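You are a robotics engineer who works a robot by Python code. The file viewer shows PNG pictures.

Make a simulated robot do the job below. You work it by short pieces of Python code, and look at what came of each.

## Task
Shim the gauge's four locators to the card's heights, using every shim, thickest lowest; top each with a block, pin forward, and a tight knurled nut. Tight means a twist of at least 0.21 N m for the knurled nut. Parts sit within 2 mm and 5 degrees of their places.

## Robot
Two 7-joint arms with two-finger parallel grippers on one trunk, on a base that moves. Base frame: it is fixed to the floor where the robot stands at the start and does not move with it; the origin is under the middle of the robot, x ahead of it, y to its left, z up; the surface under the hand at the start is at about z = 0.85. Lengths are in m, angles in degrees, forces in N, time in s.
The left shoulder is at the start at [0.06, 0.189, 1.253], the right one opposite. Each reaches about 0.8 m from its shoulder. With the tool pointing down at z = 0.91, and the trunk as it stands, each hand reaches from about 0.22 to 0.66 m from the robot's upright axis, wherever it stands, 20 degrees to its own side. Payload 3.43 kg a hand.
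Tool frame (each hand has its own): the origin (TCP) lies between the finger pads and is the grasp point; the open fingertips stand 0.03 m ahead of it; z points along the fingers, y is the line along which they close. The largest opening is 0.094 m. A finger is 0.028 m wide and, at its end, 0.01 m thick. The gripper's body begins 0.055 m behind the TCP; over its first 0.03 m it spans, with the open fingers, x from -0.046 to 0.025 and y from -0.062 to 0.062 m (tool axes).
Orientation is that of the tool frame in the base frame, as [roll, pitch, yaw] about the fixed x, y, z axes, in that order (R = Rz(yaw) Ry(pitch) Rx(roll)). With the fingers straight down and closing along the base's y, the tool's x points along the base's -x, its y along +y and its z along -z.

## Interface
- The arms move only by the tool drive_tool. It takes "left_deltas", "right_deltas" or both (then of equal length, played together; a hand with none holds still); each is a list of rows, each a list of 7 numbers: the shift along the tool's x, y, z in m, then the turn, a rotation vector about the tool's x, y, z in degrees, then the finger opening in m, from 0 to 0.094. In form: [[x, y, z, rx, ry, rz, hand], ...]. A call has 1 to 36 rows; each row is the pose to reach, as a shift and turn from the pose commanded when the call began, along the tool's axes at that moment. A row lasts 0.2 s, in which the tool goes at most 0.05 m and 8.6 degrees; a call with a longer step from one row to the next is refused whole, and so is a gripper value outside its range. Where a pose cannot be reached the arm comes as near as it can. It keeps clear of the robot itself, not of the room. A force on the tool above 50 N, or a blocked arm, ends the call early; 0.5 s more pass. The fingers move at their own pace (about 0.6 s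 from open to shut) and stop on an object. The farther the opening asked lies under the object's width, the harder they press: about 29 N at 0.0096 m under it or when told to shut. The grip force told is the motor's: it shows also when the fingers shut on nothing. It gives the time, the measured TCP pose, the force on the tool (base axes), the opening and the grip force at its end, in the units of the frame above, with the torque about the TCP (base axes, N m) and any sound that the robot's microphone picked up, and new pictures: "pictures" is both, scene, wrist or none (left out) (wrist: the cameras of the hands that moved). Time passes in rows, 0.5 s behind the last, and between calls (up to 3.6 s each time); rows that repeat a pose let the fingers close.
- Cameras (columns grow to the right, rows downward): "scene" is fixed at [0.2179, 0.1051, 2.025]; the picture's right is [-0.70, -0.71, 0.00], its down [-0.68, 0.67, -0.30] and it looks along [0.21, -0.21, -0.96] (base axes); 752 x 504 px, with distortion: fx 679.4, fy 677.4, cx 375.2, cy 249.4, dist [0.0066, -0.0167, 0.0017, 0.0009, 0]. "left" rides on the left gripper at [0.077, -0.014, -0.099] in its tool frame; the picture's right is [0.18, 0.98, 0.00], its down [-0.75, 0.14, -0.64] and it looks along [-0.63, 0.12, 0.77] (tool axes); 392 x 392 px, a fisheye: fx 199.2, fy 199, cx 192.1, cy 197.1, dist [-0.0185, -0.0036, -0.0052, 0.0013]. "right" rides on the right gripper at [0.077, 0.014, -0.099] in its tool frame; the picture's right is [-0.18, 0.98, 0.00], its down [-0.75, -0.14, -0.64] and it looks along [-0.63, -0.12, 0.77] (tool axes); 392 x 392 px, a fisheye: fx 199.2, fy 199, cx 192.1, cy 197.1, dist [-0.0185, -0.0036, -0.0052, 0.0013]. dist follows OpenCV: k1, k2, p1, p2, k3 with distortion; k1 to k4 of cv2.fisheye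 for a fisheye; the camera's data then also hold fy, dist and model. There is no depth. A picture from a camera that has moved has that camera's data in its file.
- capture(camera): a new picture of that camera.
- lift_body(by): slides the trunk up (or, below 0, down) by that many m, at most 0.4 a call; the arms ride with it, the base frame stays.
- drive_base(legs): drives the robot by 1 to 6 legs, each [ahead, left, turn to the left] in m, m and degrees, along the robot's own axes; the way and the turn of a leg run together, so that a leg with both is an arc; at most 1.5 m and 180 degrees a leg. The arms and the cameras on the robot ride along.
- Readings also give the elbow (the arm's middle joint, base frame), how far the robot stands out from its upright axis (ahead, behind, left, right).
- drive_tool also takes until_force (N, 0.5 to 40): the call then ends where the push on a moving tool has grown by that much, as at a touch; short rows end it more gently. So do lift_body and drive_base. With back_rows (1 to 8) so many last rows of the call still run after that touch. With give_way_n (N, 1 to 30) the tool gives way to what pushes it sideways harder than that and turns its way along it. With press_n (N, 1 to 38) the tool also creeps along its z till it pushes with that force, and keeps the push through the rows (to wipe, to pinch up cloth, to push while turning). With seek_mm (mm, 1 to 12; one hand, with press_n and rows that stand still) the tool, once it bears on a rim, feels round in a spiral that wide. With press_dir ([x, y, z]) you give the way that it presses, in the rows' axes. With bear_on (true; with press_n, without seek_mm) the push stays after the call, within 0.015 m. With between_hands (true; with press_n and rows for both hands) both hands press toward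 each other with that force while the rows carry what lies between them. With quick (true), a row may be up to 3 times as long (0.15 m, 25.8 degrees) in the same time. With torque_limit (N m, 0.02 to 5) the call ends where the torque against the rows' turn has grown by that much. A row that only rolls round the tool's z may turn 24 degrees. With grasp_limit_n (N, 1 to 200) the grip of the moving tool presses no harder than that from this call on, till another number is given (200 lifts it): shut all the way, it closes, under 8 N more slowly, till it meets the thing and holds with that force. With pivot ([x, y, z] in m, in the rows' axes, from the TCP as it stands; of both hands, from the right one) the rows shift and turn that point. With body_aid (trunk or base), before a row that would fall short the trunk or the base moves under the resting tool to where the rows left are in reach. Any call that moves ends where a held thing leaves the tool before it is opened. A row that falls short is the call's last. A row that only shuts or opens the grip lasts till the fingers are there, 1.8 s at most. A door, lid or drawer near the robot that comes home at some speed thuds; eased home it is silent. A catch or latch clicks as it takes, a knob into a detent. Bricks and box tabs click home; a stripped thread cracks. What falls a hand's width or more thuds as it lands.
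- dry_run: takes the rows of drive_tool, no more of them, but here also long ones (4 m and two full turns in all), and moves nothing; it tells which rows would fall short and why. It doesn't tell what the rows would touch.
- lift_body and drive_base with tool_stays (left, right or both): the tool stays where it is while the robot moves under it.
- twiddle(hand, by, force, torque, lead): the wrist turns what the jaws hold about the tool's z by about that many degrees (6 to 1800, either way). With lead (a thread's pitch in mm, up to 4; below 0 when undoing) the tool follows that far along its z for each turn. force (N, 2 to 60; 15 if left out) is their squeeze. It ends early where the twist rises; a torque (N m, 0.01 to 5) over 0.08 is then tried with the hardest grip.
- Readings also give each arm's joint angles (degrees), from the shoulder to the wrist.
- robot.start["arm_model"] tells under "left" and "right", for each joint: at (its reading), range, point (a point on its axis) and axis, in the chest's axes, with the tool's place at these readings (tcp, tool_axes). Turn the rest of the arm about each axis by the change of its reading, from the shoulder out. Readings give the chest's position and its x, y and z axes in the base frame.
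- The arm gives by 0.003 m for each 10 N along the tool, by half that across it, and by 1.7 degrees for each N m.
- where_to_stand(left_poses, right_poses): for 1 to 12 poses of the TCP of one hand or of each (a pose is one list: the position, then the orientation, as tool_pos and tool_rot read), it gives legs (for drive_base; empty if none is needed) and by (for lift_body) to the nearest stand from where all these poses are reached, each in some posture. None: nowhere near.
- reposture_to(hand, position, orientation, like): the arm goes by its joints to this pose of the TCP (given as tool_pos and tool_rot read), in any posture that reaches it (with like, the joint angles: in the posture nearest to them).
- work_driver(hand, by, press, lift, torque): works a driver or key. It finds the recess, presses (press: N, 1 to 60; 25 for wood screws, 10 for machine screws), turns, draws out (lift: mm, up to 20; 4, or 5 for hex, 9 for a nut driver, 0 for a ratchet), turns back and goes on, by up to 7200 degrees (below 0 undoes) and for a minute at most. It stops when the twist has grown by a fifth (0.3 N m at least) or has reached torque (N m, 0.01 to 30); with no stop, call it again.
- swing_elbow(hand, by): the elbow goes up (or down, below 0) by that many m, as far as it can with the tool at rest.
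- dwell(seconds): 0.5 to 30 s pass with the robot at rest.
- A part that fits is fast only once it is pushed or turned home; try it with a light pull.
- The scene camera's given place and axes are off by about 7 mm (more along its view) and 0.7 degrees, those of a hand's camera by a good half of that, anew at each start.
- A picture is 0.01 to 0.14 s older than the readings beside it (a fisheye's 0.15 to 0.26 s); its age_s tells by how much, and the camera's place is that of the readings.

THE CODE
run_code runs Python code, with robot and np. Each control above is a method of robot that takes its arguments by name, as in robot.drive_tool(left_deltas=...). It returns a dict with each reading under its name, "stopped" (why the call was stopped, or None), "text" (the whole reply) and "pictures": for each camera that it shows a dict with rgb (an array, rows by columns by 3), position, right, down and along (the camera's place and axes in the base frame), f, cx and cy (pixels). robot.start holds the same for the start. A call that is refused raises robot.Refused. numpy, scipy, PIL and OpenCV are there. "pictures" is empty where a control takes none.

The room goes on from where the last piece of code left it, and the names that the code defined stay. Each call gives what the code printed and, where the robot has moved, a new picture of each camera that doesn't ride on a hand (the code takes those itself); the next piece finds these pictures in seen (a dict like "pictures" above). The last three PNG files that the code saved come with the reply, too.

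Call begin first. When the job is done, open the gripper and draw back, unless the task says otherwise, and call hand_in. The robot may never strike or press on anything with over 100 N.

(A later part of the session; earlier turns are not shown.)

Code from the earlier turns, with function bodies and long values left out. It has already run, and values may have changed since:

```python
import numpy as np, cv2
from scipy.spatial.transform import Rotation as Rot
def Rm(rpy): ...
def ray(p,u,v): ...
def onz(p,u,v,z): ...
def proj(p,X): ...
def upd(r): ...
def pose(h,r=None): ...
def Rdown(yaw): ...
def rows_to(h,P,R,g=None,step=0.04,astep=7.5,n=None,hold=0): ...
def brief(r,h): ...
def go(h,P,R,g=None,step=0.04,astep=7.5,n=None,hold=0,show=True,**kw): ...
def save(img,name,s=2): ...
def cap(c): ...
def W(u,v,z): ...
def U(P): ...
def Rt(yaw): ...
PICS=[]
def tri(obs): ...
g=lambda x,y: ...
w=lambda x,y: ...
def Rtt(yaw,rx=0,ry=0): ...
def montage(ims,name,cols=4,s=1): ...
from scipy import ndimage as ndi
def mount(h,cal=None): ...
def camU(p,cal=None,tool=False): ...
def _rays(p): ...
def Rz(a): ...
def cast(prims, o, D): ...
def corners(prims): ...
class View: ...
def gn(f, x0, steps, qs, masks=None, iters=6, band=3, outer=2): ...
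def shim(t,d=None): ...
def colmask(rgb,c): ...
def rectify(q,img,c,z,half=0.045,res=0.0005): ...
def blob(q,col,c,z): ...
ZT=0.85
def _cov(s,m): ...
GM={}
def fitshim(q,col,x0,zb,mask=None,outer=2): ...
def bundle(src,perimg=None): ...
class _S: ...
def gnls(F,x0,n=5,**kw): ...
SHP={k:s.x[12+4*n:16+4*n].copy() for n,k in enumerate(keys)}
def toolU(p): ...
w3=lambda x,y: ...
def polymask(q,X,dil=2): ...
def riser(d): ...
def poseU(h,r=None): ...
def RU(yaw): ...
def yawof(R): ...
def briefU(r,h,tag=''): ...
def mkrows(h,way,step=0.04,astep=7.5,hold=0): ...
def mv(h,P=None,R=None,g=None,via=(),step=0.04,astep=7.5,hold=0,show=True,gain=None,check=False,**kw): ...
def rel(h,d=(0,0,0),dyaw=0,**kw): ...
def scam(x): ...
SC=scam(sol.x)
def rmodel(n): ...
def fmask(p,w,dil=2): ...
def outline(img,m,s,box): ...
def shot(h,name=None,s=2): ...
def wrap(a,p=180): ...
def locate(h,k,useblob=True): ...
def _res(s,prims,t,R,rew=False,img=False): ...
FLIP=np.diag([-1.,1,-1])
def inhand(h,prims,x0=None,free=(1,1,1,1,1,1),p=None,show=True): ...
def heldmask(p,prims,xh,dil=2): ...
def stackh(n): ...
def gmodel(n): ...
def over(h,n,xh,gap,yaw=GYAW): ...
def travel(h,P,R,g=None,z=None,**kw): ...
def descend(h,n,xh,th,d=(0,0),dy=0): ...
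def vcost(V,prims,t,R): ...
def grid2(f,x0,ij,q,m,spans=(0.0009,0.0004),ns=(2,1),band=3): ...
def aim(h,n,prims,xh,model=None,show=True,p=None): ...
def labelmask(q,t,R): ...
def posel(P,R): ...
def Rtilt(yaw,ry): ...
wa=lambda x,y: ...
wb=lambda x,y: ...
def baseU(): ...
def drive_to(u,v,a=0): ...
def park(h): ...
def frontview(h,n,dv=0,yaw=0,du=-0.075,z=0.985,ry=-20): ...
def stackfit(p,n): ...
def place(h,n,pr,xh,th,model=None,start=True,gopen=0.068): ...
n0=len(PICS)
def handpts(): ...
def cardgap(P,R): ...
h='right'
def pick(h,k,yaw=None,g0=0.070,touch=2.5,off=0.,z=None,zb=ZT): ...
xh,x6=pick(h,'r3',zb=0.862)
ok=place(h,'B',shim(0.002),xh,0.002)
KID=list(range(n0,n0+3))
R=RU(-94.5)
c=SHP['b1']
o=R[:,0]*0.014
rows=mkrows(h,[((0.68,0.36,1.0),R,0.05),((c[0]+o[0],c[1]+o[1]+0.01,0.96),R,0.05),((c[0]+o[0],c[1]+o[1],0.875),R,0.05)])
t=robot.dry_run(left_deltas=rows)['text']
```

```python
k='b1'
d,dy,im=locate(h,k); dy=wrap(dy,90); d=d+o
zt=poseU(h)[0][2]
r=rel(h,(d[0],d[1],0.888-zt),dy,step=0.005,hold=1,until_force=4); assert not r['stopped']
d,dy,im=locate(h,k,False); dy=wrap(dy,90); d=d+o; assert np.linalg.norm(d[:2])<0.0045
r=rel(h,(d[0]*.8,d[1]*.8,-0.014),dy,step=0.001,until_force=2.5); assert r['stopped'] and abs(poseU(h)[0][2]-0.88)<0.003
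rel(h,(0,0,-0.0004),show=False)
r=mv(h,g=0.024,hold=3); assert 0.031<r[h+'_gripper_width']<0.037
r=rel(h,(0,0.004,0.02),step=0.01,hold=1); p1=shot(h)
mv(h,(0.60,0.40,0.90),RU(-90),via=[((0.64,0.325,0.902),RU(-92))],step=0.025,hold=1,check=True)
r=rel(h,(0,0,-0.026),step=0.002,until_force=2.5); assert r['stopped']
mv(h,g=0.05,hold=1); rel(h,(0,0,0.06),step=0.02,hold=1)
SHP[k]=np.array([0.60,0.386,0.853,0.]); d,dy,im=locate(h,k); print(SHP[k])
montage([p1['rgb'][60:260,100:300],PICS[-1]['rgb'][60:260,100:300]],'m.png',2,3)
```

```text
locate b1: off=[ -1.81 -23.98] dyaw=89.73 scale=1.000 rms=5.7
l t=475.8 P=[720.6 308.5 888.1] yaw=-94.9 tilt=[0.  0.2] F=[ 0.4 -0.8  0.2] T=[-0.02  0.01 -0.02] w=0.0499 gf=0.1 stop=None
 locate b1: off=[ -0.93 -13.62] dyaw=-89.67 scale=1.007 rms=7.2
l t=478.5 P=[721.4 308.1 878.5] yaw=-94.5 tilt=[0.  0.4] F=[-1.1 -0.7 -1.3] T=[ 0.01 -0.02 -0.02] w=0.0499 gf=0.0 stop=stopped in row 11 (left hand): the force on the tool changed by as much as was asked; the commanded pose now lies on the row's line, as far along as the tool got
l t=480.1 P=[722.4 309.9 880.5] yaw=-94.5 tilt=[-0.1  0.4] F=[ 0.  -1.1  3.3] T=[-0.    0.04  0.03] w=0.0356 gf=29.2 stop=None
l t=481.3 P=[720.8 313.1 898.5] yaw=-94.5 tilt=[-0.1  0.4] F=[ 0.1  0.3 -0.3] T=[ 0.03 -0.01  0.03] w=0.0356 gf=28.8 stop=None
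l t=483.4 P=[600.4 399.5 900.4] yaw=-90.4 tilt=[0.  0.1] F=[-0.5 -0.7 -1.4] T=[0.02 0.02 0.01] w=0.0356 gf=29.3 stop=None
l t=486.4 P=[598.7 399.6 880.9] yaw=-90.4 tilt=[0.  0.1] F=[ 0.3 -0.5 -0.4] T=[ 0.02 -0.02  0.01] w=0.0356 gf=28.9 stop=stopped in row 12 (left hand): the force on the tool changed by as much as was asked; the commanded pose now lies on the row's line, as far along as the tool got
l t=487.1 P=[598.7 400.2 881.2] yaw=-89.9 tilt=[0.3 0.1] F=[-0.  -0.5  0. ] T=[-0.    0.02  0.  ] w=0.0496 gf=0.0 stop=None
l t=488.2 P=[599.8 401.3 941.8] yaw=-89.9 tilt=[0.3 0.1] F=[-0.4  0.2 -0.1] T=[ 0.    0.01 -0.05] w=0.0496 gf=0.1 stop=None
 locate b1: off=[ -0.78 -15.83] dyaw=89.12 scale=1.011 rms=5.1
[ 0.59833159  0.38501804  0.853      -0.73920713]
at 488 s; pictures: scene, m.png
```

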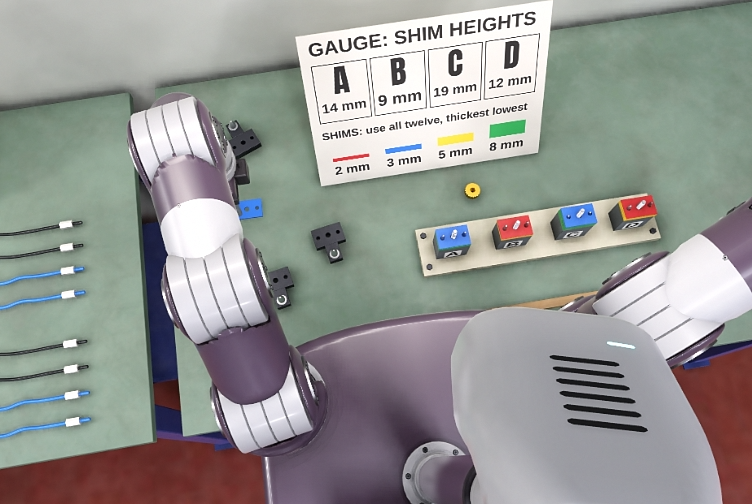

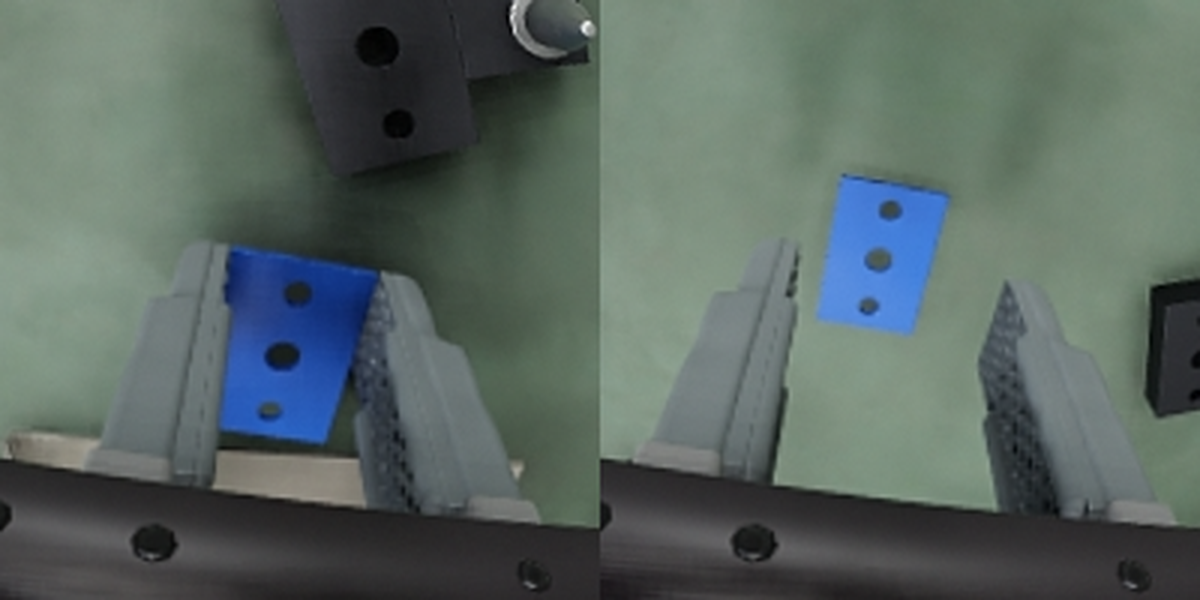

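```python
xh,x6=pick(h,'b1',z=0.94)
assert abs(x6[2]-0.03)<0.0025 and np.abs(x6[3:]).max()<3.5
place(h,'A',shim(0.003),xh,0.003)
```

```text
l t=490.9 P=[601.9 386.5 939.3] yaw=-0.7 tilt=[0.2 0.2] F=[ 0.9  0.  -0.1] T=[-0.01 -0.02 -0.03] w=0.0703 gf=0.0 stop=None
 locate b1: off=[-0.32 -0.22] dyaw=0.50 scale=0.997 rms=6.4
 locate b1: off=[-1.24  0.14] dyaw=-0.12 scale=0.995 rms=5.8
l t=496.1 P=[598.8 386.  880.3] yaw=-0.4 tilt=[0.1 0.3] F=[0.6 1.  1.7] T=[-0.03  0.02 -0.03] w=0.0705 gf=0.0 stop=stopped in row 11 (left hand): the force on the tool changed by as much as was asked; the commanded pose now lies on the row's line, as far along as the tool got
l t=497.6 P=[598.6 385.9 879. ] yaw=-0.4 tilt=[-0.1 -0.1] F=[ 0.  -0.6  0.7] T=[-0.06  0.03  0.01] w=0.0552 gf=29.5 stop=None
l t=498.9 P=[598.  385.6 909.4] yaw=-0.3 tilt=[-0.1  0.2] F=[ 0.1 -0.1 -0.2] T=[-0.   -0.03  0.  ] w=0.0552 gf=29.1 stop=None
 inhand [-0.2   0.12 29.34] [-0.88 -0.81 -0.83] rms 6.5
 inhand [-0.52  0.19 29.8 ] [ 0.   0.  -0.5] rms 6.7
 aim A: d=[  0.34   0.72 -53.1 ] riser dev=[-0.96  1.01] dyaw=0.11 tilt=[-0.11  0.01] rms=10.1
 aim A: d=[ -0.32   0.53 -48.24] riser dev=[-1.54 -0.03] dyaw=0.11 tilt=[-0.12  0.03] rms=9.1
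 aim A: d=[ -0.11   0.24 -42.69] riser dev=[-1.28 -0.22] dyaw=0.15 tilt=[-0.08 -0.02] rms=8.2
l t=508.9 P=[466.   27.  962.6] yaw=1.7 tilt=[-0.1 -0. ] F=[ 0.3  0.1 -0.3] T=[-0.01  0.01 -0.02] w=0.0552 gf=28.7 stop=stopped in row 13 (left hand): the force on the tool changed by as much as was asked; the commanded pose now lies on the row's line, as far along as the tool got
 bottom over seat 1.8 mm, over tip -26.2
 placed {'A': [0.008, 0.003, 0.003], 'B': [0.005, 0.002, 0.002], 'C': [0.008, 0.008, 0.003], 'D': [0.005, 0.005, 0.002]}
at 511 s; pictures: scene, pick.png, aim.png, placed.png
```

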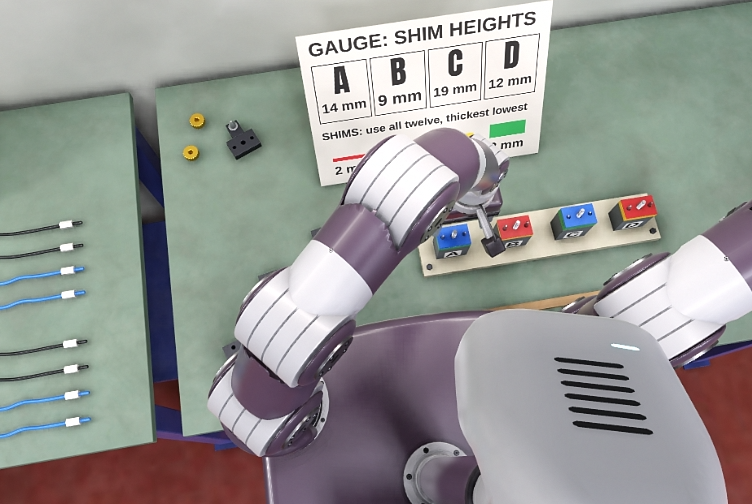

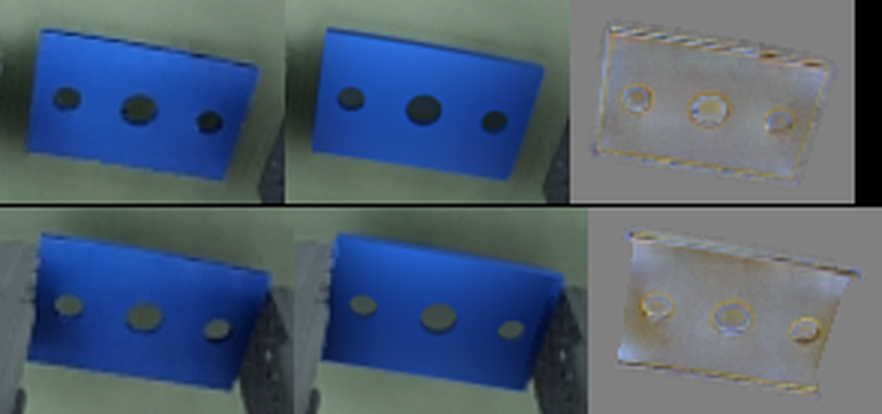

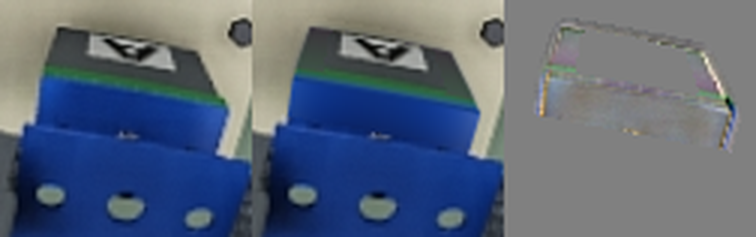

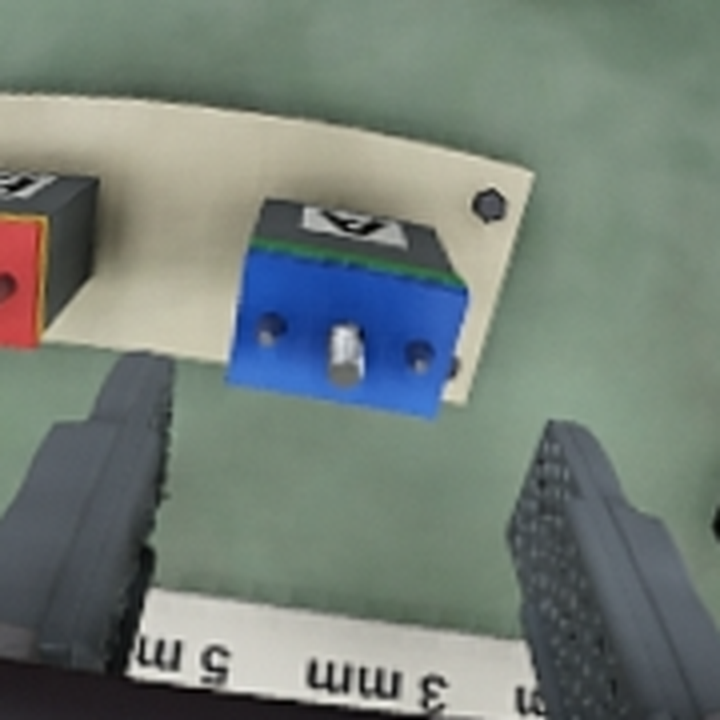

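```python
q=camU(PICS[3]); 
print('plate left corners',onz(q,*w3(900,160),0.864).round(4),onz(q,*w3(908,329),0.864).round(4),'right',onz(q,*w3(102,372),0.864).round(4),onz(q,*w3(163,489),0.864).round(4))
qs=[camU(PICS[i]) for i in KID]
m3=lambda x,y,j:((x-600*j+.5)/3-.5+100,(y+.5)/3-.5+40)
for n_,ps in [('hole',[(288,296),(913,289),(1457,277)]),('holeL',[(343,297),(934,241),(1477,322)]),('holeR',[(234,298),(895,333),(1437,231)]),('tip',[(289,208),(799,282),(1574,268)]),('collar',[(288,192),(804,258),(1566,246)]),('back left',[(366,341),(988,238),(1441,355)]),('nose top right',[(251,157),(769,276),(1586,203)])]:
    X,e=tri([(qs[j],*m3(*ps[j],j)) for j in range(3)]); print(n_,X.round(4),e)
```

```text
plate left corners [0.4197 0.0806 0.864 ] [0.5092 0.0821 0.864 ] right [ 0.4316 -0.3605  0.864 ] [ 0.52   -0.3557  0.864 ]
hole [0.4497 0.3454 0.8667] [array([ 0.7, -0.2]), array([-0.3,  0.3]), array([-0.5, -0.1])]
holeL [0.4462 0.3642 0.8666] [array([ 0.6, -0.4]), array([-0.4,  0.3]), array([-0.7,  0.1])]
holeR [0.4533 0.3272 0.8673] [array([ 1. , -0.4]), array([-0.4,  0.5]), array([-0.7, -0.1])]
tip [0.4119 0.3381 0.8909] [array([1. , 0.1]), array([-0.5,  0.3]), array([-0.5, -0.4])]
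collar [0.4115 0.3382 0.8705] [array([ 1. , -0.3]), array([-0.1,  0.6]), array([-0.4, -0.3])]
back left [0.4612 0.3756 0.8673] [array([-0.2, -0.7]), array([0.1, 0.2]), array([-0.3,  0.5])]
nose top right [0.4032 0.3248 0.8665] [array([1. , 0.2]), array([-0.9,  0.2]), array([-0.8, -0.4])]
at 511 s; pictures: none, as the robot has not moved
```

```python
KD=dict(L=0.055,W=0.035,h=0.016,nw=0.024,nl=0.050,px=0.039,rc=0.009,hc=0.004,rp=0.006,hp=0.025)
def block(d=None):  # nose toward object -x (toward the robot at yaw 0); origin at the bottom centre of the middle hole
    d=d or KD; h_=d['h']
    return [('box',(-d['W']/2,-d['L']/2,0),(d['W']/2,d['L']/2,h_),[(0,0,0.0046),(0,0.019,0.0035),(0,-0.019,0.0035)]),
            ('box',(-d['nl'],-d['nw']/2,0),(-d['W']/2,d['nw']/2,h_),[]),
            ('cyl',-d['px'],0,h_,h_+d['hc'],d['rc'],d['rc'],2),('cyl',-d['px'],0,h_+d['hc'],h_+d['hp']-0.011,d['rp'],d['rp'],3),('cyl',-d['px'],0,h_+d['hp']-0.011,h_+d['hp'],d['rp'],0.0015,3)]
kn=list(KD); off=np.zeros((3,2))
def f(x,i): return block(dict(zip(kn,x[3:]))),np.array([x[0]+off[i,0],x[1]+off[i,1],ZT]),Rz(x[2])
x=np.array([0.4497,0.3454,10.7,*KD.values()]); ms=[fmask(PICS[i],0.094) for i in KID]
for rep in range(2):
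    for i in range(3):
        y,V=grid2(lambda y,j:(block(dict(zip(kn,x[3:]))),np.array([x[0]+y[0],x[1]+y[1],ZT]),Rz(x[2])),off[i],(0,1),qs[i],ms[i]); off[i]=y
    x,Vs=gn(f,x,[0,0,.4,3e-4,3e-4,3e-4,3e-4,3e-4,3e-4,3e-4,4e-4,3e-4,5e-4],qs,ms,outer=1,iters=4)
print(x[:3],dict(zip(kn,x[3:].round(4))),off)
montage([V.res(*f(x,i),img=True) for i,V in enumerate(Vs)],'m.png',1,3)
# nut n3 from the views over riser B
def nut(r,hh,rh=0.004): return [('cyl',0,0,0,hh,r,r,3),('cyl',0,0,hh,hh+1e-5,rh,rh,1)]
ids=[41,42,43,44]; qn=[camU(PICS[i]) for i in ids]
g_=lambda x,i:(nut(x[2],x[3],x[4]),np.array([x[0],x[1],ZT]),np.eye(3))
xn,Vs=gn(g_,[0.5725,-0.0366,0.014,0.012,0.004],[3e-4,3e-4,3e-4,4e-4,3e-4],qn,[GM['right']]*4,outer=3)
print(xn.round(4)); montage([V.res(*g_(xn,i),img=True) for i,V in enumerate(Vs)],'n.png',1,5)
```

```text
[ 0.4497      0.3454     11.02093426] {'L': np.float64(0.0556), 'W': np.float64(0.0358), 'h': np.float64(0.016), 'nw': np.float64(0.0235), 'nl': np.float64(0.0496), 'px': np.float64(0.0391), 'rc': np.float64(0.0089), 'hc': np.float64(0.0042), 'rp': np.float64(0.006), 'hp': np.float64(0.0241)} [[ 0.00093007 -0.00073547]
 [ 0.00038242  0.00044189]
 [-0.00025807  0.0003503 ]]
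[ 0.5737 -0.036   0.0145  0.0119  0.0043]
at 511 s; pictures: m.png, n.png
```

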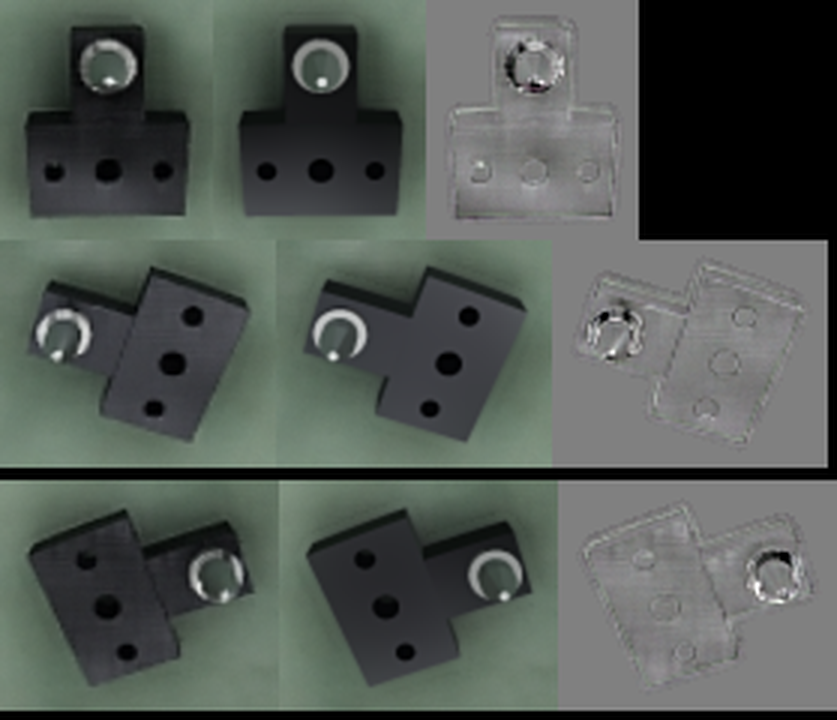

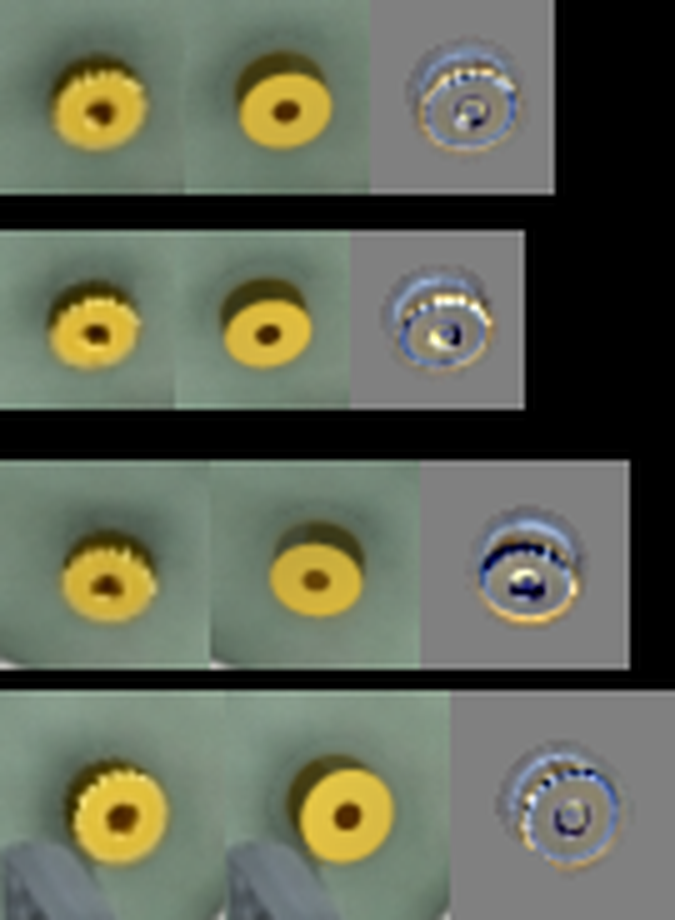

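```python
KD.update(L=0.0553,W=0.0355,nw=0.0235,nl=0.0496,hp=0.0245)
KP={}
for k,a,b in [('k1',(243,142.5),(233.5,126.5)),('k2',(328,234.5),(334.5,254)),('k3',(275.5,280.5),(281.5,300)),('k4',(237.5,356.5),(258,346))]:
    A=onz(SC,*a,0.866); B=onz(SC,*b,0.872); e=A-B; KP[k]=np.array([A[0],A[1],np.degrees(np.arctan2(e[1],e[0]))]); print(k,KP[k].round(4),np.hypot(e[0],e[1]).round(4))
def klocate(h,k,p=None):
    p=p or shot(h); q=camU(p); m=fmask(p,p['w'])
    f=lambda x,i:(block(),np.array([x[0],x[1],ZT]),Rz(x[2]))
    x,V=grid2(f,KP[k],(0,1),q,m,spans=(0.0015,),ns=(2,))
    x,Vs=gn(f,x,[2e-4,2e-4,.5],[q],[m],outer=3); KP[k]=x
    t,R=toolU(p); d=np.array([x[0],x[1],ZT])-t; d=d-R[:,2]*d[2]/R[2,2]; dy=wrap(x[2]-yawof(R))
    print(f' locate {k}: {x.round(4)} off={(d[:2]*1e3).round(2)} dyaw={dy:.2f} rms={Vs[0].rms:.1f}')
    return d,dy,Vs[0].res(*f(x,0),img=True)
travel(h,(0.55,0.33,1.03),RU(-40),g=0.094,show=False)
travel(h,(0.70,0.39,0.97),RU(-90),hold=2,show=False,z=1.0)
d,dy,im=klocate(h,'k1'); save(im,'m.png',4)
c=KP['k1']; yaw=wrap(c[2],360); print(yaw)
rows=mkrows(h,[((c[0],c[1],0.96),RU(yaw),0.07),((c[0],c[1],0.875),RU(yaw),0.07)])
print(robot.dry_run(left_deltas=rows)['text'], cardgap((c[0],c[1],0.88),RU(yaw)))
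```

```text
k1 [   0.7321    0.3785 -156.9516] 0.0363
k2 [0.5233 0.241  9.826 ] 0.0414
k3 [ 0.4505  0.3448 10.9466] 0.0395
k4 [  0.3245   0.4236 107.4982] 0.0394
 locate k1: [   0.7313    0.3784 -156.1208] off=[ 31.26 -11.25] dyaw=-66.24 rms=7.4
-156.12081010333452
every row is in reach 0.059256796121308915
at 515 s; pictures: scene, m.png
```

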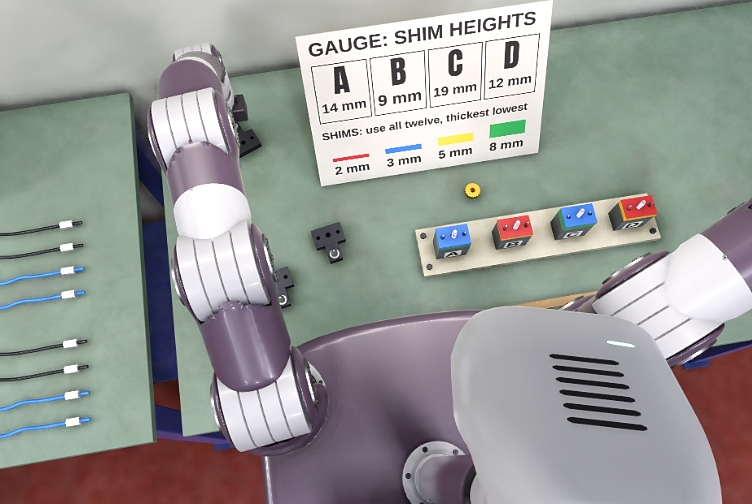

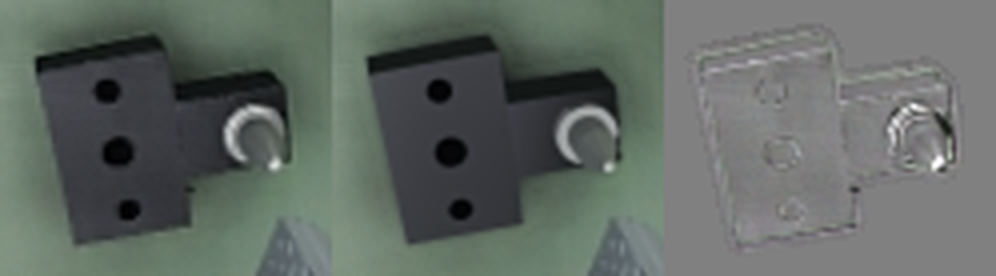

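```python
def kpick(h,k,g0=0.070,z=None,flip=0):
    c=KP[k]
    travel(h,(c[0],c[1],0.95),RU(c[2]+flip),g=g0,hold=2,z=z)
    d,dy,im1=klocate(h,k); assert np.linalg.norm(d[:2])<0.008 and abs(dy)<8
    zt=poseU(h)[0][2]
    r=rel(h,(d[0],d[1],0.888-zt),dy,step=0.005,hold=1,show=False,until_force=5); assert not r['stopped']
    d,dy,im2=klocate(h,k); assert np.linalg.norm(d[:2])<0.0045
    r=rel(h,(d[0]*.8,d[1]*.8,-0.014),dy,step=0.001,until_force=2.5)
    z=poseU(h)[0][2]; assert r['stopped'] and abs(z-0.88)<0.003,z
    r=mv(h,g=0.040,hold=3); assert 0.051<r[h+'_gripper_width']<0.058
    r=rel(h,(0,0,0.04),step=0.01,hold=2); assert 0.051<r[h+'_gripper_width']<0.058
    pr=block(); x0=np.array([0,0,0.030,0,0,flip])
    x6,im3,p=inhand(h,pr,x0); xh,im4,p=inhand(h,pr,x0,free=(1,1,0,0,0,1),p=p)
    montage([im2,im4],'pick.png',1,3)
    return xh,x6
xh,x6=kpick(h,'k1',z=0.97)
```

```text
l t=517.5 P=[730.1 379.  949.7] yaw=-156.0 tilt=[0.2 0.3] F=[-0.9  1.1 -0.6] T=[-0.   -0.03 -0.01] w=0.0699 gf=0.0 stop=None
 locate k1: [   0.7313    0.3786 -156.1208] off=[ 0.49 -0.05] dyaw=-0.08 rms=14.9
 locate k1: [   0.7313    0.3787 -156.5324] off=[ 0.33 -0.79] dyaw=-0.52 rms=9.8
l t=523.5 P=[731.8 378.  879.1] yaw=-156.3 tilt=[0.1 0.1] F=[-0.5 -0.1 -0.3] T=[-0.01  0.03  0.01] w=0.0699 gf=0.1 stop=stopped in row 11 (left hand): the force on the tool changed by as much as was asked; the commanded pose now lies on the row's line, as far along as the tool got
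l t=524.6 P=[731.9 378.6 879.2] yaw=-156.3 tilt=[-0.   0.1] F=[-1.   0.2  3. ] T=[0.04 0.19 0.02] w=0.0558 gf=28.6 stop=None
l t=526.0 P=[731.  378.9 920.1] yaw=-156.3 tilt=[-0.2  0.1] F=[ 0.5  0.6 -3.6] T=[-0.01  0.05  0.03] w=0.0558 gf=29.6 stop=None
 inhand [ 0.58  0.18 30.  ] [ 0.    0.   -0.21] rms 10.1
 inhand [ 0.58  0.18 30.  ] [ 0.    0.   -0.21] rms 10.1
at 526 s; pictures: scene, pick.png
```

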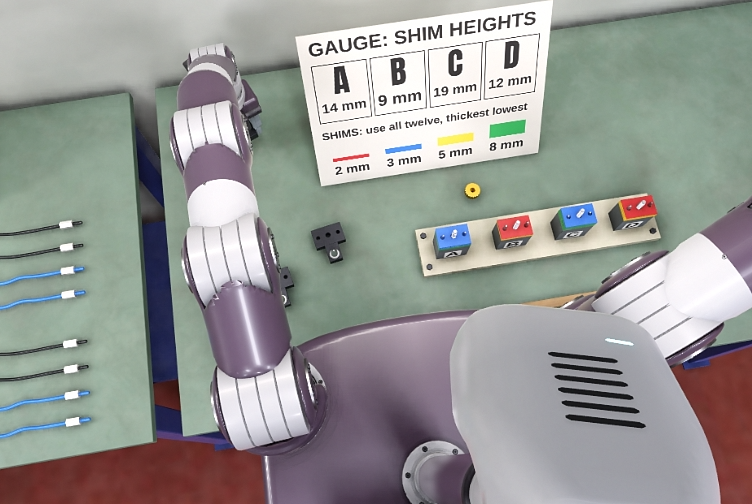

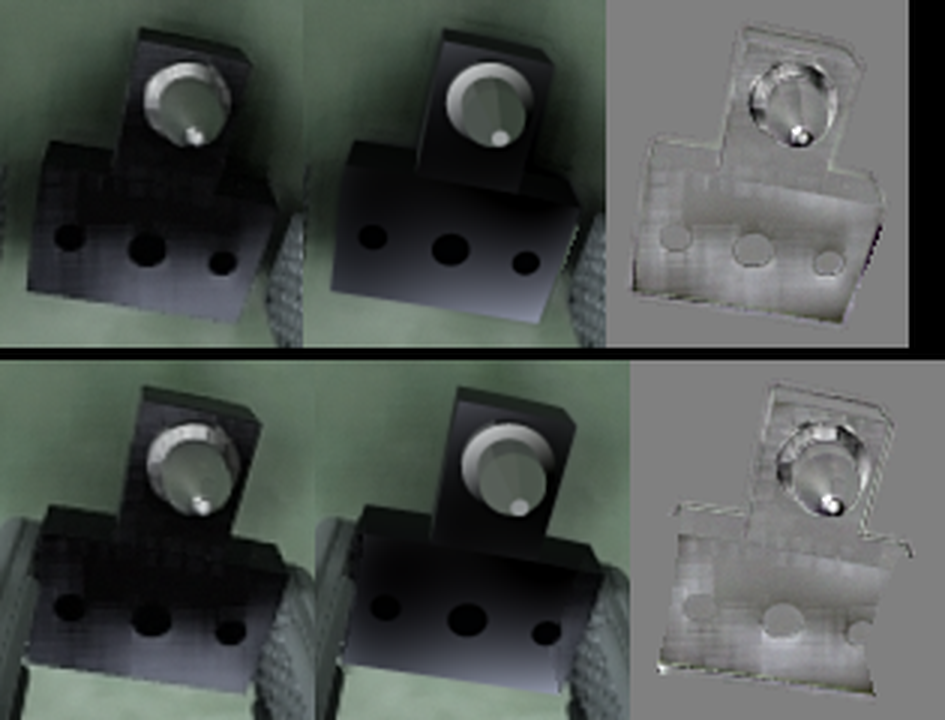

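```python
def kinhand(h,x0,p=None):
    p=p or shot(h); q=camU(p,tool=True); pr=block()
    f=lambda x,i:(pr,x[:3],FLIP@Rot.from_rotvec([x[3],x[4],0],degrees=True).as_matrix()@Rz(x[5]))
    R=f(x0,0)[2]; a=np.radians(np.arange(0,360,30))
    X=np.array([[-0.039+r_*np.cos(t_),r_*np.sin(t_),z_] for t_ in a for r_,z_ in ((0.009,0.016),(0.009,0.020),(0.003,0.041))])@R.T+x0[:3]
    pm=np.zeros((392,392),np.uint8); cv2.fillConvexPoly(pm,cv2.convexHull(np.round(proj(q,X)).astype(np.int32)),1)
    m=fmask(p,0.0555,1)|ndi.binary_dilation(pm>0,iterations=1)
    x,V=grid2(f,x0,(0,1),q,m,spans=(0.0006,0.0003))
    x6,Vs=gn(f,x,[2e-4,2e-4,4e-4,0,1,.4],[q],[m],outer=2)
    print(' kinhand',(x[:3]*1e3).round(2),'rms %.1f'%V.rms,'| free',(x6[:3]*1e3).round(2),x6[3:].round(2),'rms %.1f'%Vs[0].rms)
    return x,x6,V.res(*f(x,0),img=True)
xh,x6,im=kinhand(h,np.array([0.0005,0.0002,0.030,0,0,0]))
travel(h,(0.58,0.37,1.0),RU(-80),z=1.0)
travel(h,(0.50,0.20,1.04),RU(0),hold=2)
xh,x6,im2=kinhand(h,xh)
montage([im,im2],'m.png',1,3)
```

```text
kinhand [ 0.61  0.24 30.  ] rms 7.4 | free [ 0.99  0.06 29.39] [ 0.    0.42 -0.08] rms 7.3
l t=529.4 P=[ 580.7  370.3 1000.6] yaw=-79.9 tilt=[0.3 0.1] F=[ 0.2  0.3 -3.2] T=[-0.04 -0.   -0.02] w=0.0558 gf=29.7 stop=None
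l t=532.3 P=[ 500.5  199.7 1040.5] yaw=0.4 tilt=[-0.1 -0.1] F=[-0.3 -0.4 -4. ] T=[ 0.04  0.   -0.01] w=0.0558 gf=28.9 stop=None
 kinhand [ 0.64  0.15 30.  ] rms 9.5 | free [ 0.71  0.12 29.87] [ 0.    0.19 -0.06] rms 9.5
at 532 s; pictures: scene, m.png
```

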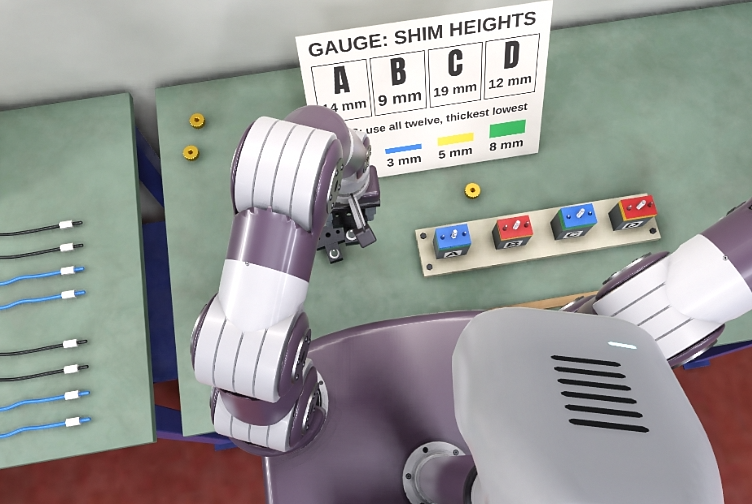

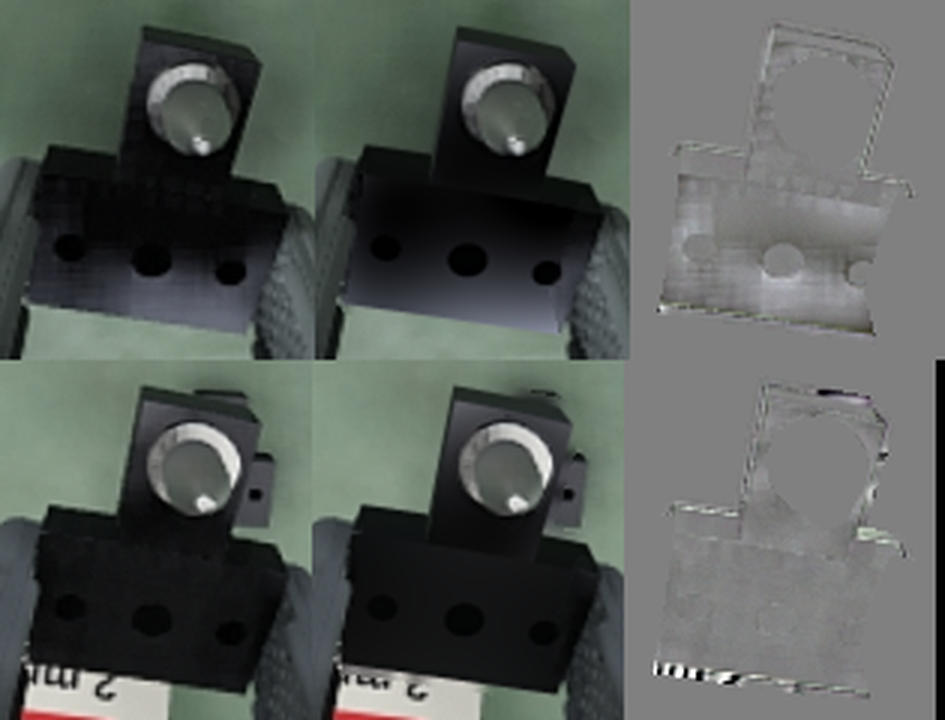

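```python
xh[0]=0.0007
place(h,'A',block(),xh,0.016)
```

```text
aim A: d=[ -1.32   0.34 -52.36] riser dev=[-2.11  0.01] dyaw=-0.19 tilt=[0.05 0.18] rms=9.0
 aim A: d=[  0.83   0.45 -48.58] riser dev=[0.25 0.46] dyaw=-0.23 tilt=[0.08 0.1 ] rms=7.7
 aim A: d=[ -0.89   0.84 -43.93] riser dev=[-0.36  1.47] dyaw=0.34 tilt=[0.11 0.08] rms=10.0
l t=541.1 P=[466.   27.2 965.3] yaw=1.4 tilt=[0.1 0.2] F=[-0.4 -0.2 -3.7] T=[-0.01 -0.06  0.  ] w=0.0558 gf=29.6 stop=stopped in row 11 (left hand): the force on the tool changed by as much as was asked; the commanded pose now lies on the row's line, as far along as the tool got
 bottom over seat 1.3 mm, over tip -23.7
 placed {'A': [0.008, 0.003, 0.003, 0.016], 'B': [0.005, 0.002, 0.002], 'C': [0.008, 0.008, 0.003], 'D': [0.005, 0.005, 0.002]}
at 543 s; pictures: scene, aim.png, placed.png
```

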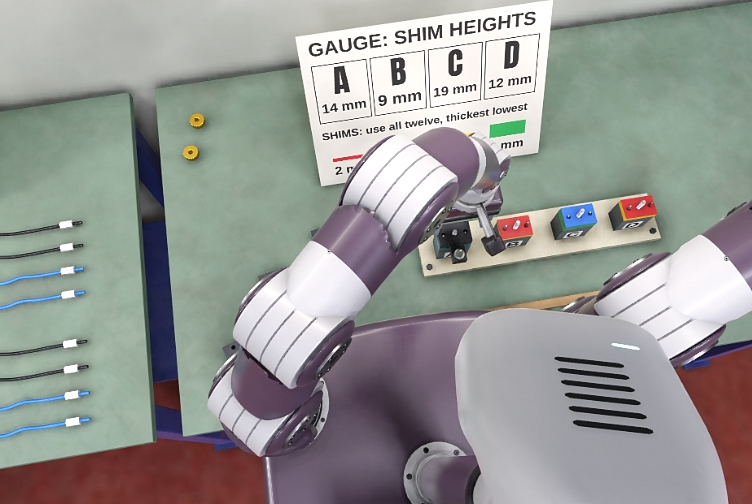

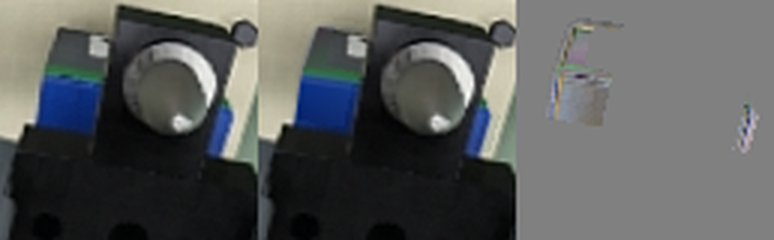

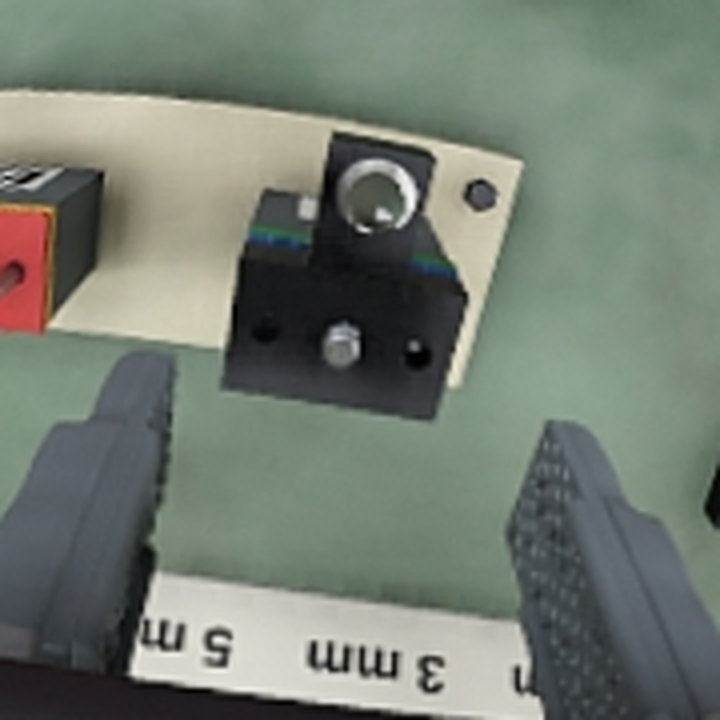

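```python
ZSAFE=1.04
def kpick(h,k,g0=0.070,z=None):
    c=KP[k]
    travel(h,(c[0],c[1],0.95),RU(c[2]),g=g0,hold=2,z=z)
    d,dy,im1=klocate(h,k); assert np.linalg.norm(d[:2])<0.008 and abs(dy)<8
    zt=poseU(h)[0][2]
    r=rel(h,(d[0],d[1],0.888-zt),dy,step=0.005,hold=1,show=False,until_force=5); assert not r['stopped']
    d,dy,im2=klocate(h,k); assert np.linalg.norm(d[:2])<0.0045
    r=rel(h,(d[0]*.8,d[1]*.8,-0.014),dy,step=0.001,until_force=2.5)
    z=poseU(h)[0][2]; assert r['stopped'] and abs(z-0.88)<0.003,z
    r=mv(h,g=0.040,hold=3); assert 0.051<r[h+'_gripper_width']<0.058
    r=rel(h,(0,0,0.05),step=0.01,hold=2); assert 0.051<r[h+'_gripper_width']<0.058
    xh,x6,im4=kinhand(h,np.array([0,0.0002,0.030,0,0,0]))
    montage([im2,im4],'pick.png',1,2)
    return xh,x6
xh,x6=kpick(h,'k2')
assert abs(x6[4])<2 and abs(x6[2]-0.03)<0.002
place(h,'B',block(),xh,0.016)
```

```text
l t=545.6 P=[524.  241.3 951.6] yaw=9.8 tilt=[-0.   0.1] F=[ 0.4 -0.1  0. ] T=[ 0.    0.01 -0.03] w=0.0699 gf=0.1 stop=None
 locate k2: [ 0.523   0.2419 10.3499] off=[-0.63  0.26] dyaw=0.48 rms=10.1
 locate k2: [ 0.5217  0.241  10.5543] off=[-1.32  0.07] dyaw=0.19 rms=8.0
l t=551.1 P=[523.3 241.5 879.4] yaw=10.4 tilt=[-0.1  0.2] F=[ 0.1  0.6 -0.5] T=[ 0.03 -0.   -0.01] w=0.0699 gf=0.1 stop=stopped in row 10 (left hand): the force on the tool changed by as much as was asked; the commanded pose now lies on the row's line, as far along as the tool got
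l t=552.3 P=[523.1 241.5 879.3] yaw=10.4 tilt=[-0.2  0.1] F=[-0.8 -1.4  2.5] T=[-0.1  -0.06 -0.01] w=0.0556 gf=29.1 stop=None
l t=553.8 P=[524.4 241.1 929.8] yaw=10.4 tilt=[-0.1  0.2] F=[-0.1 -0.7 -3.6] T=[-0.02 -0.05 -0.04] w=0.0556 gf=28.7 stop=None
 kinhand [ 0.97  0.32 30.  ] rms 4.0 | free [ 1.18  0.16 29.65] [ 0.    0.35 -0.16] rms 3.8
 aim B: d=[ -0.45  -0.05 -48.23] riser dev=[-0.93 -0.33] dyaw=-0.14 tilt=[ 0.03 -0.26] rms=8.1
 aim B: d=[ 4.000e-02  9.100e-01 -4.382e+01] riser dev=[-1.77 -0.05] dyaw=0.35 tilt=[ 0.06 -0.16] rms=7.4
 aim B: d=[ -0.08  -0.48 -38.01] riser dev=[-1.22  1.26] dyaw=-0.11 tilt=[-0.  -0.1] rms=8.5
l t=563.6 P=[468.9 -83.1 957.9] yaw=1.3 tilt=[ 0.  -0.1] F=[ 0.3  0.3 -2.8] T=[ 0.07 -0.04  0.  ] w=0.0556 gf=29.2 stop=stopped in row 12 (left hand): the force on the tool changed by as much as was asked; the commanded pose now lies on the row's line, as far along as the tool got
 bottom over seat -1.1 mm, over tip -26.1
 placed {'A': [0.008, 0.003, 0.003, 0.016], 'B': [0.005, 0.002, 0.002, 0.016], 'C': [0.008, 0.008, 0.003], 'D': [0.005, 0.005, 0.002]}
at 566 s; pictures: scene, pick.png, aim.png, placed.png
```

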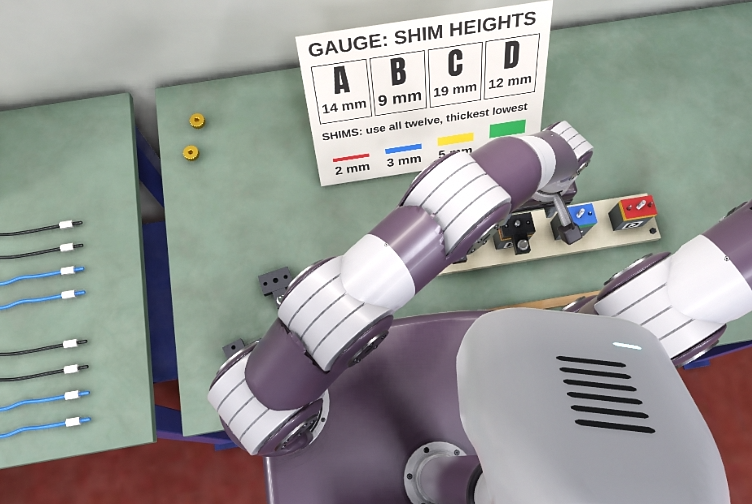

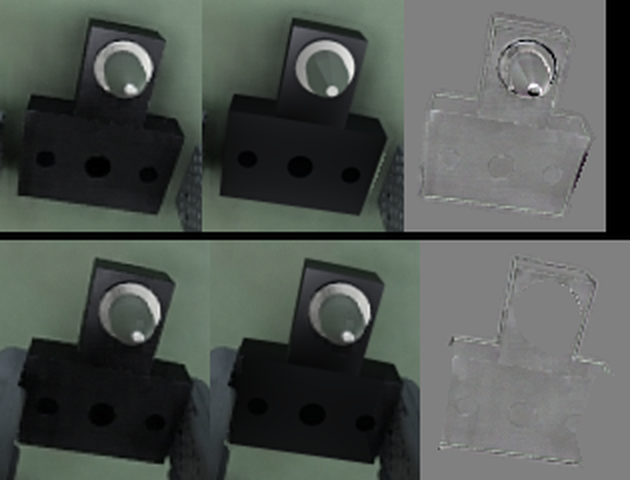

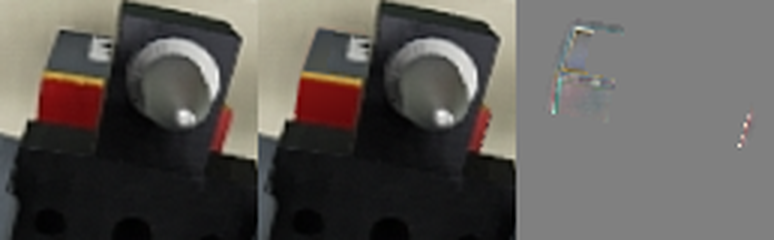

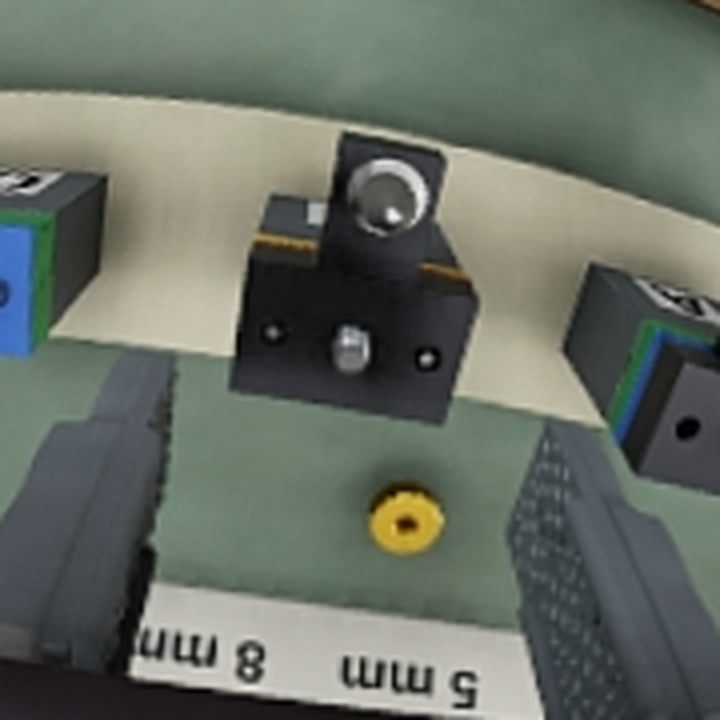

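```python
travel(h,(0.52,0.33,1.06),RU(5),show=False)
drive_to(0.11,-0.07)
xh,x6=kpick(h,'k3')
assert abs(x6[4])<2 and abs(x6[2]-0.03)<0.002
place(h,'C',block(),xh,0.016)
```

```text
base [ 0.109 -0.072 -0.2  ] None [0.422, 0.261, 0.266, 0.534]
l t=574.2 P=[449.2 344.7 950. ] yaw=10.9 tilt=[-0.1 -0.2] F=[-0.   0.6 -0.4] T=[ 0.03  0.01 -0.02] w=0.0698 gf=0.0 stop=None
 locate k3: [ 0.4517  0.3453 11.3079] off=[2.03 1.04] dyaw=0.41 rms=8.1
 locate k3: [ 0.4492  0.3449 11.3608] off=[-2.84  0.2 ] dyaw=-0.04 rms=10.2
l t=580.0 P=[451.1 343.6 880.9] yaw=11.4 tilt=[-0.1  0.2] F=[-0.6  0.1  0. ] T=[ 0.01 -0.   -0.04] w=0.0698 gf=0.0 stop=stopped in row 12 (left hand): the force on the tool changed by as much as was asked; the commanded pose now lies on the row's line, as far along as the tool got
l t=581.2 P=[451.4 345.7 880.2] yaw=11.4 tilt=[-0.2  0.2] F=[ 0.  -0.4  2.2] T=[0.14 0.03 0.  ] w=0.0556 gf=29.3 stop=None
l t=582.7 P=[450.9 344.4 929.1] yaw=11.4 tilt=[-0.1  0.2] F=[ 0.6 -0.1 -4.2] T=[ 0.05 -0.02  0.01] w=0.0556 gf=29.0 stop=None
 kinhand [ 0.25  0.27 30.  ] rms 4.7 | free [ 0.56  0.16 29.56] [0.   0.74 0.  ] rms 4.6
 aim C: d=[  0.33  -1.06 -57.94] riser dev=[-0.99 -0.09] dyaw=0.28 tilt=[ 0.11 -0.12] rms=6.9
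 aim C: d=[  0.43  -1.21 -51.64] riser dev=[-0.7  -0.42] dyaw=-0.33 tilt=[ 0.09 -0.04] rms=6.8
 aim C: d=[ -0.8    0.51 -46.31] riser dev=[-0.77 -0.54] dyaw=0.18 tilt=[ 0.2  -0.05] rms=8.9
l t=593.9 P=[ 471.1 -193.   969.5] yaw=1.0 tilt=[0.2 0. ] F=[ 0.4 -0.8 -3.1] T=[ 0.01 -0.04  0.02] w=0.0556 gf=29.1 stop=stopped in row 13 (left hand): the force on the tool changed by as much as was asked; the commanded pose now lies on the row's line, as far along as the tool got
 bottom over seat 0.5 mm, over tip -24.5
 placed {'A': [0.008, 0.003, 0.003, 0.016], 'B': [0.005, 0.002, 0.002, 0.016], 'C': [0.008, 0.008, 0.003, 0.016], 'D': [0.005, 0.005, 0.002]}
at 596 s; pictures: scene, pick.png, aim.png, placed.png
```

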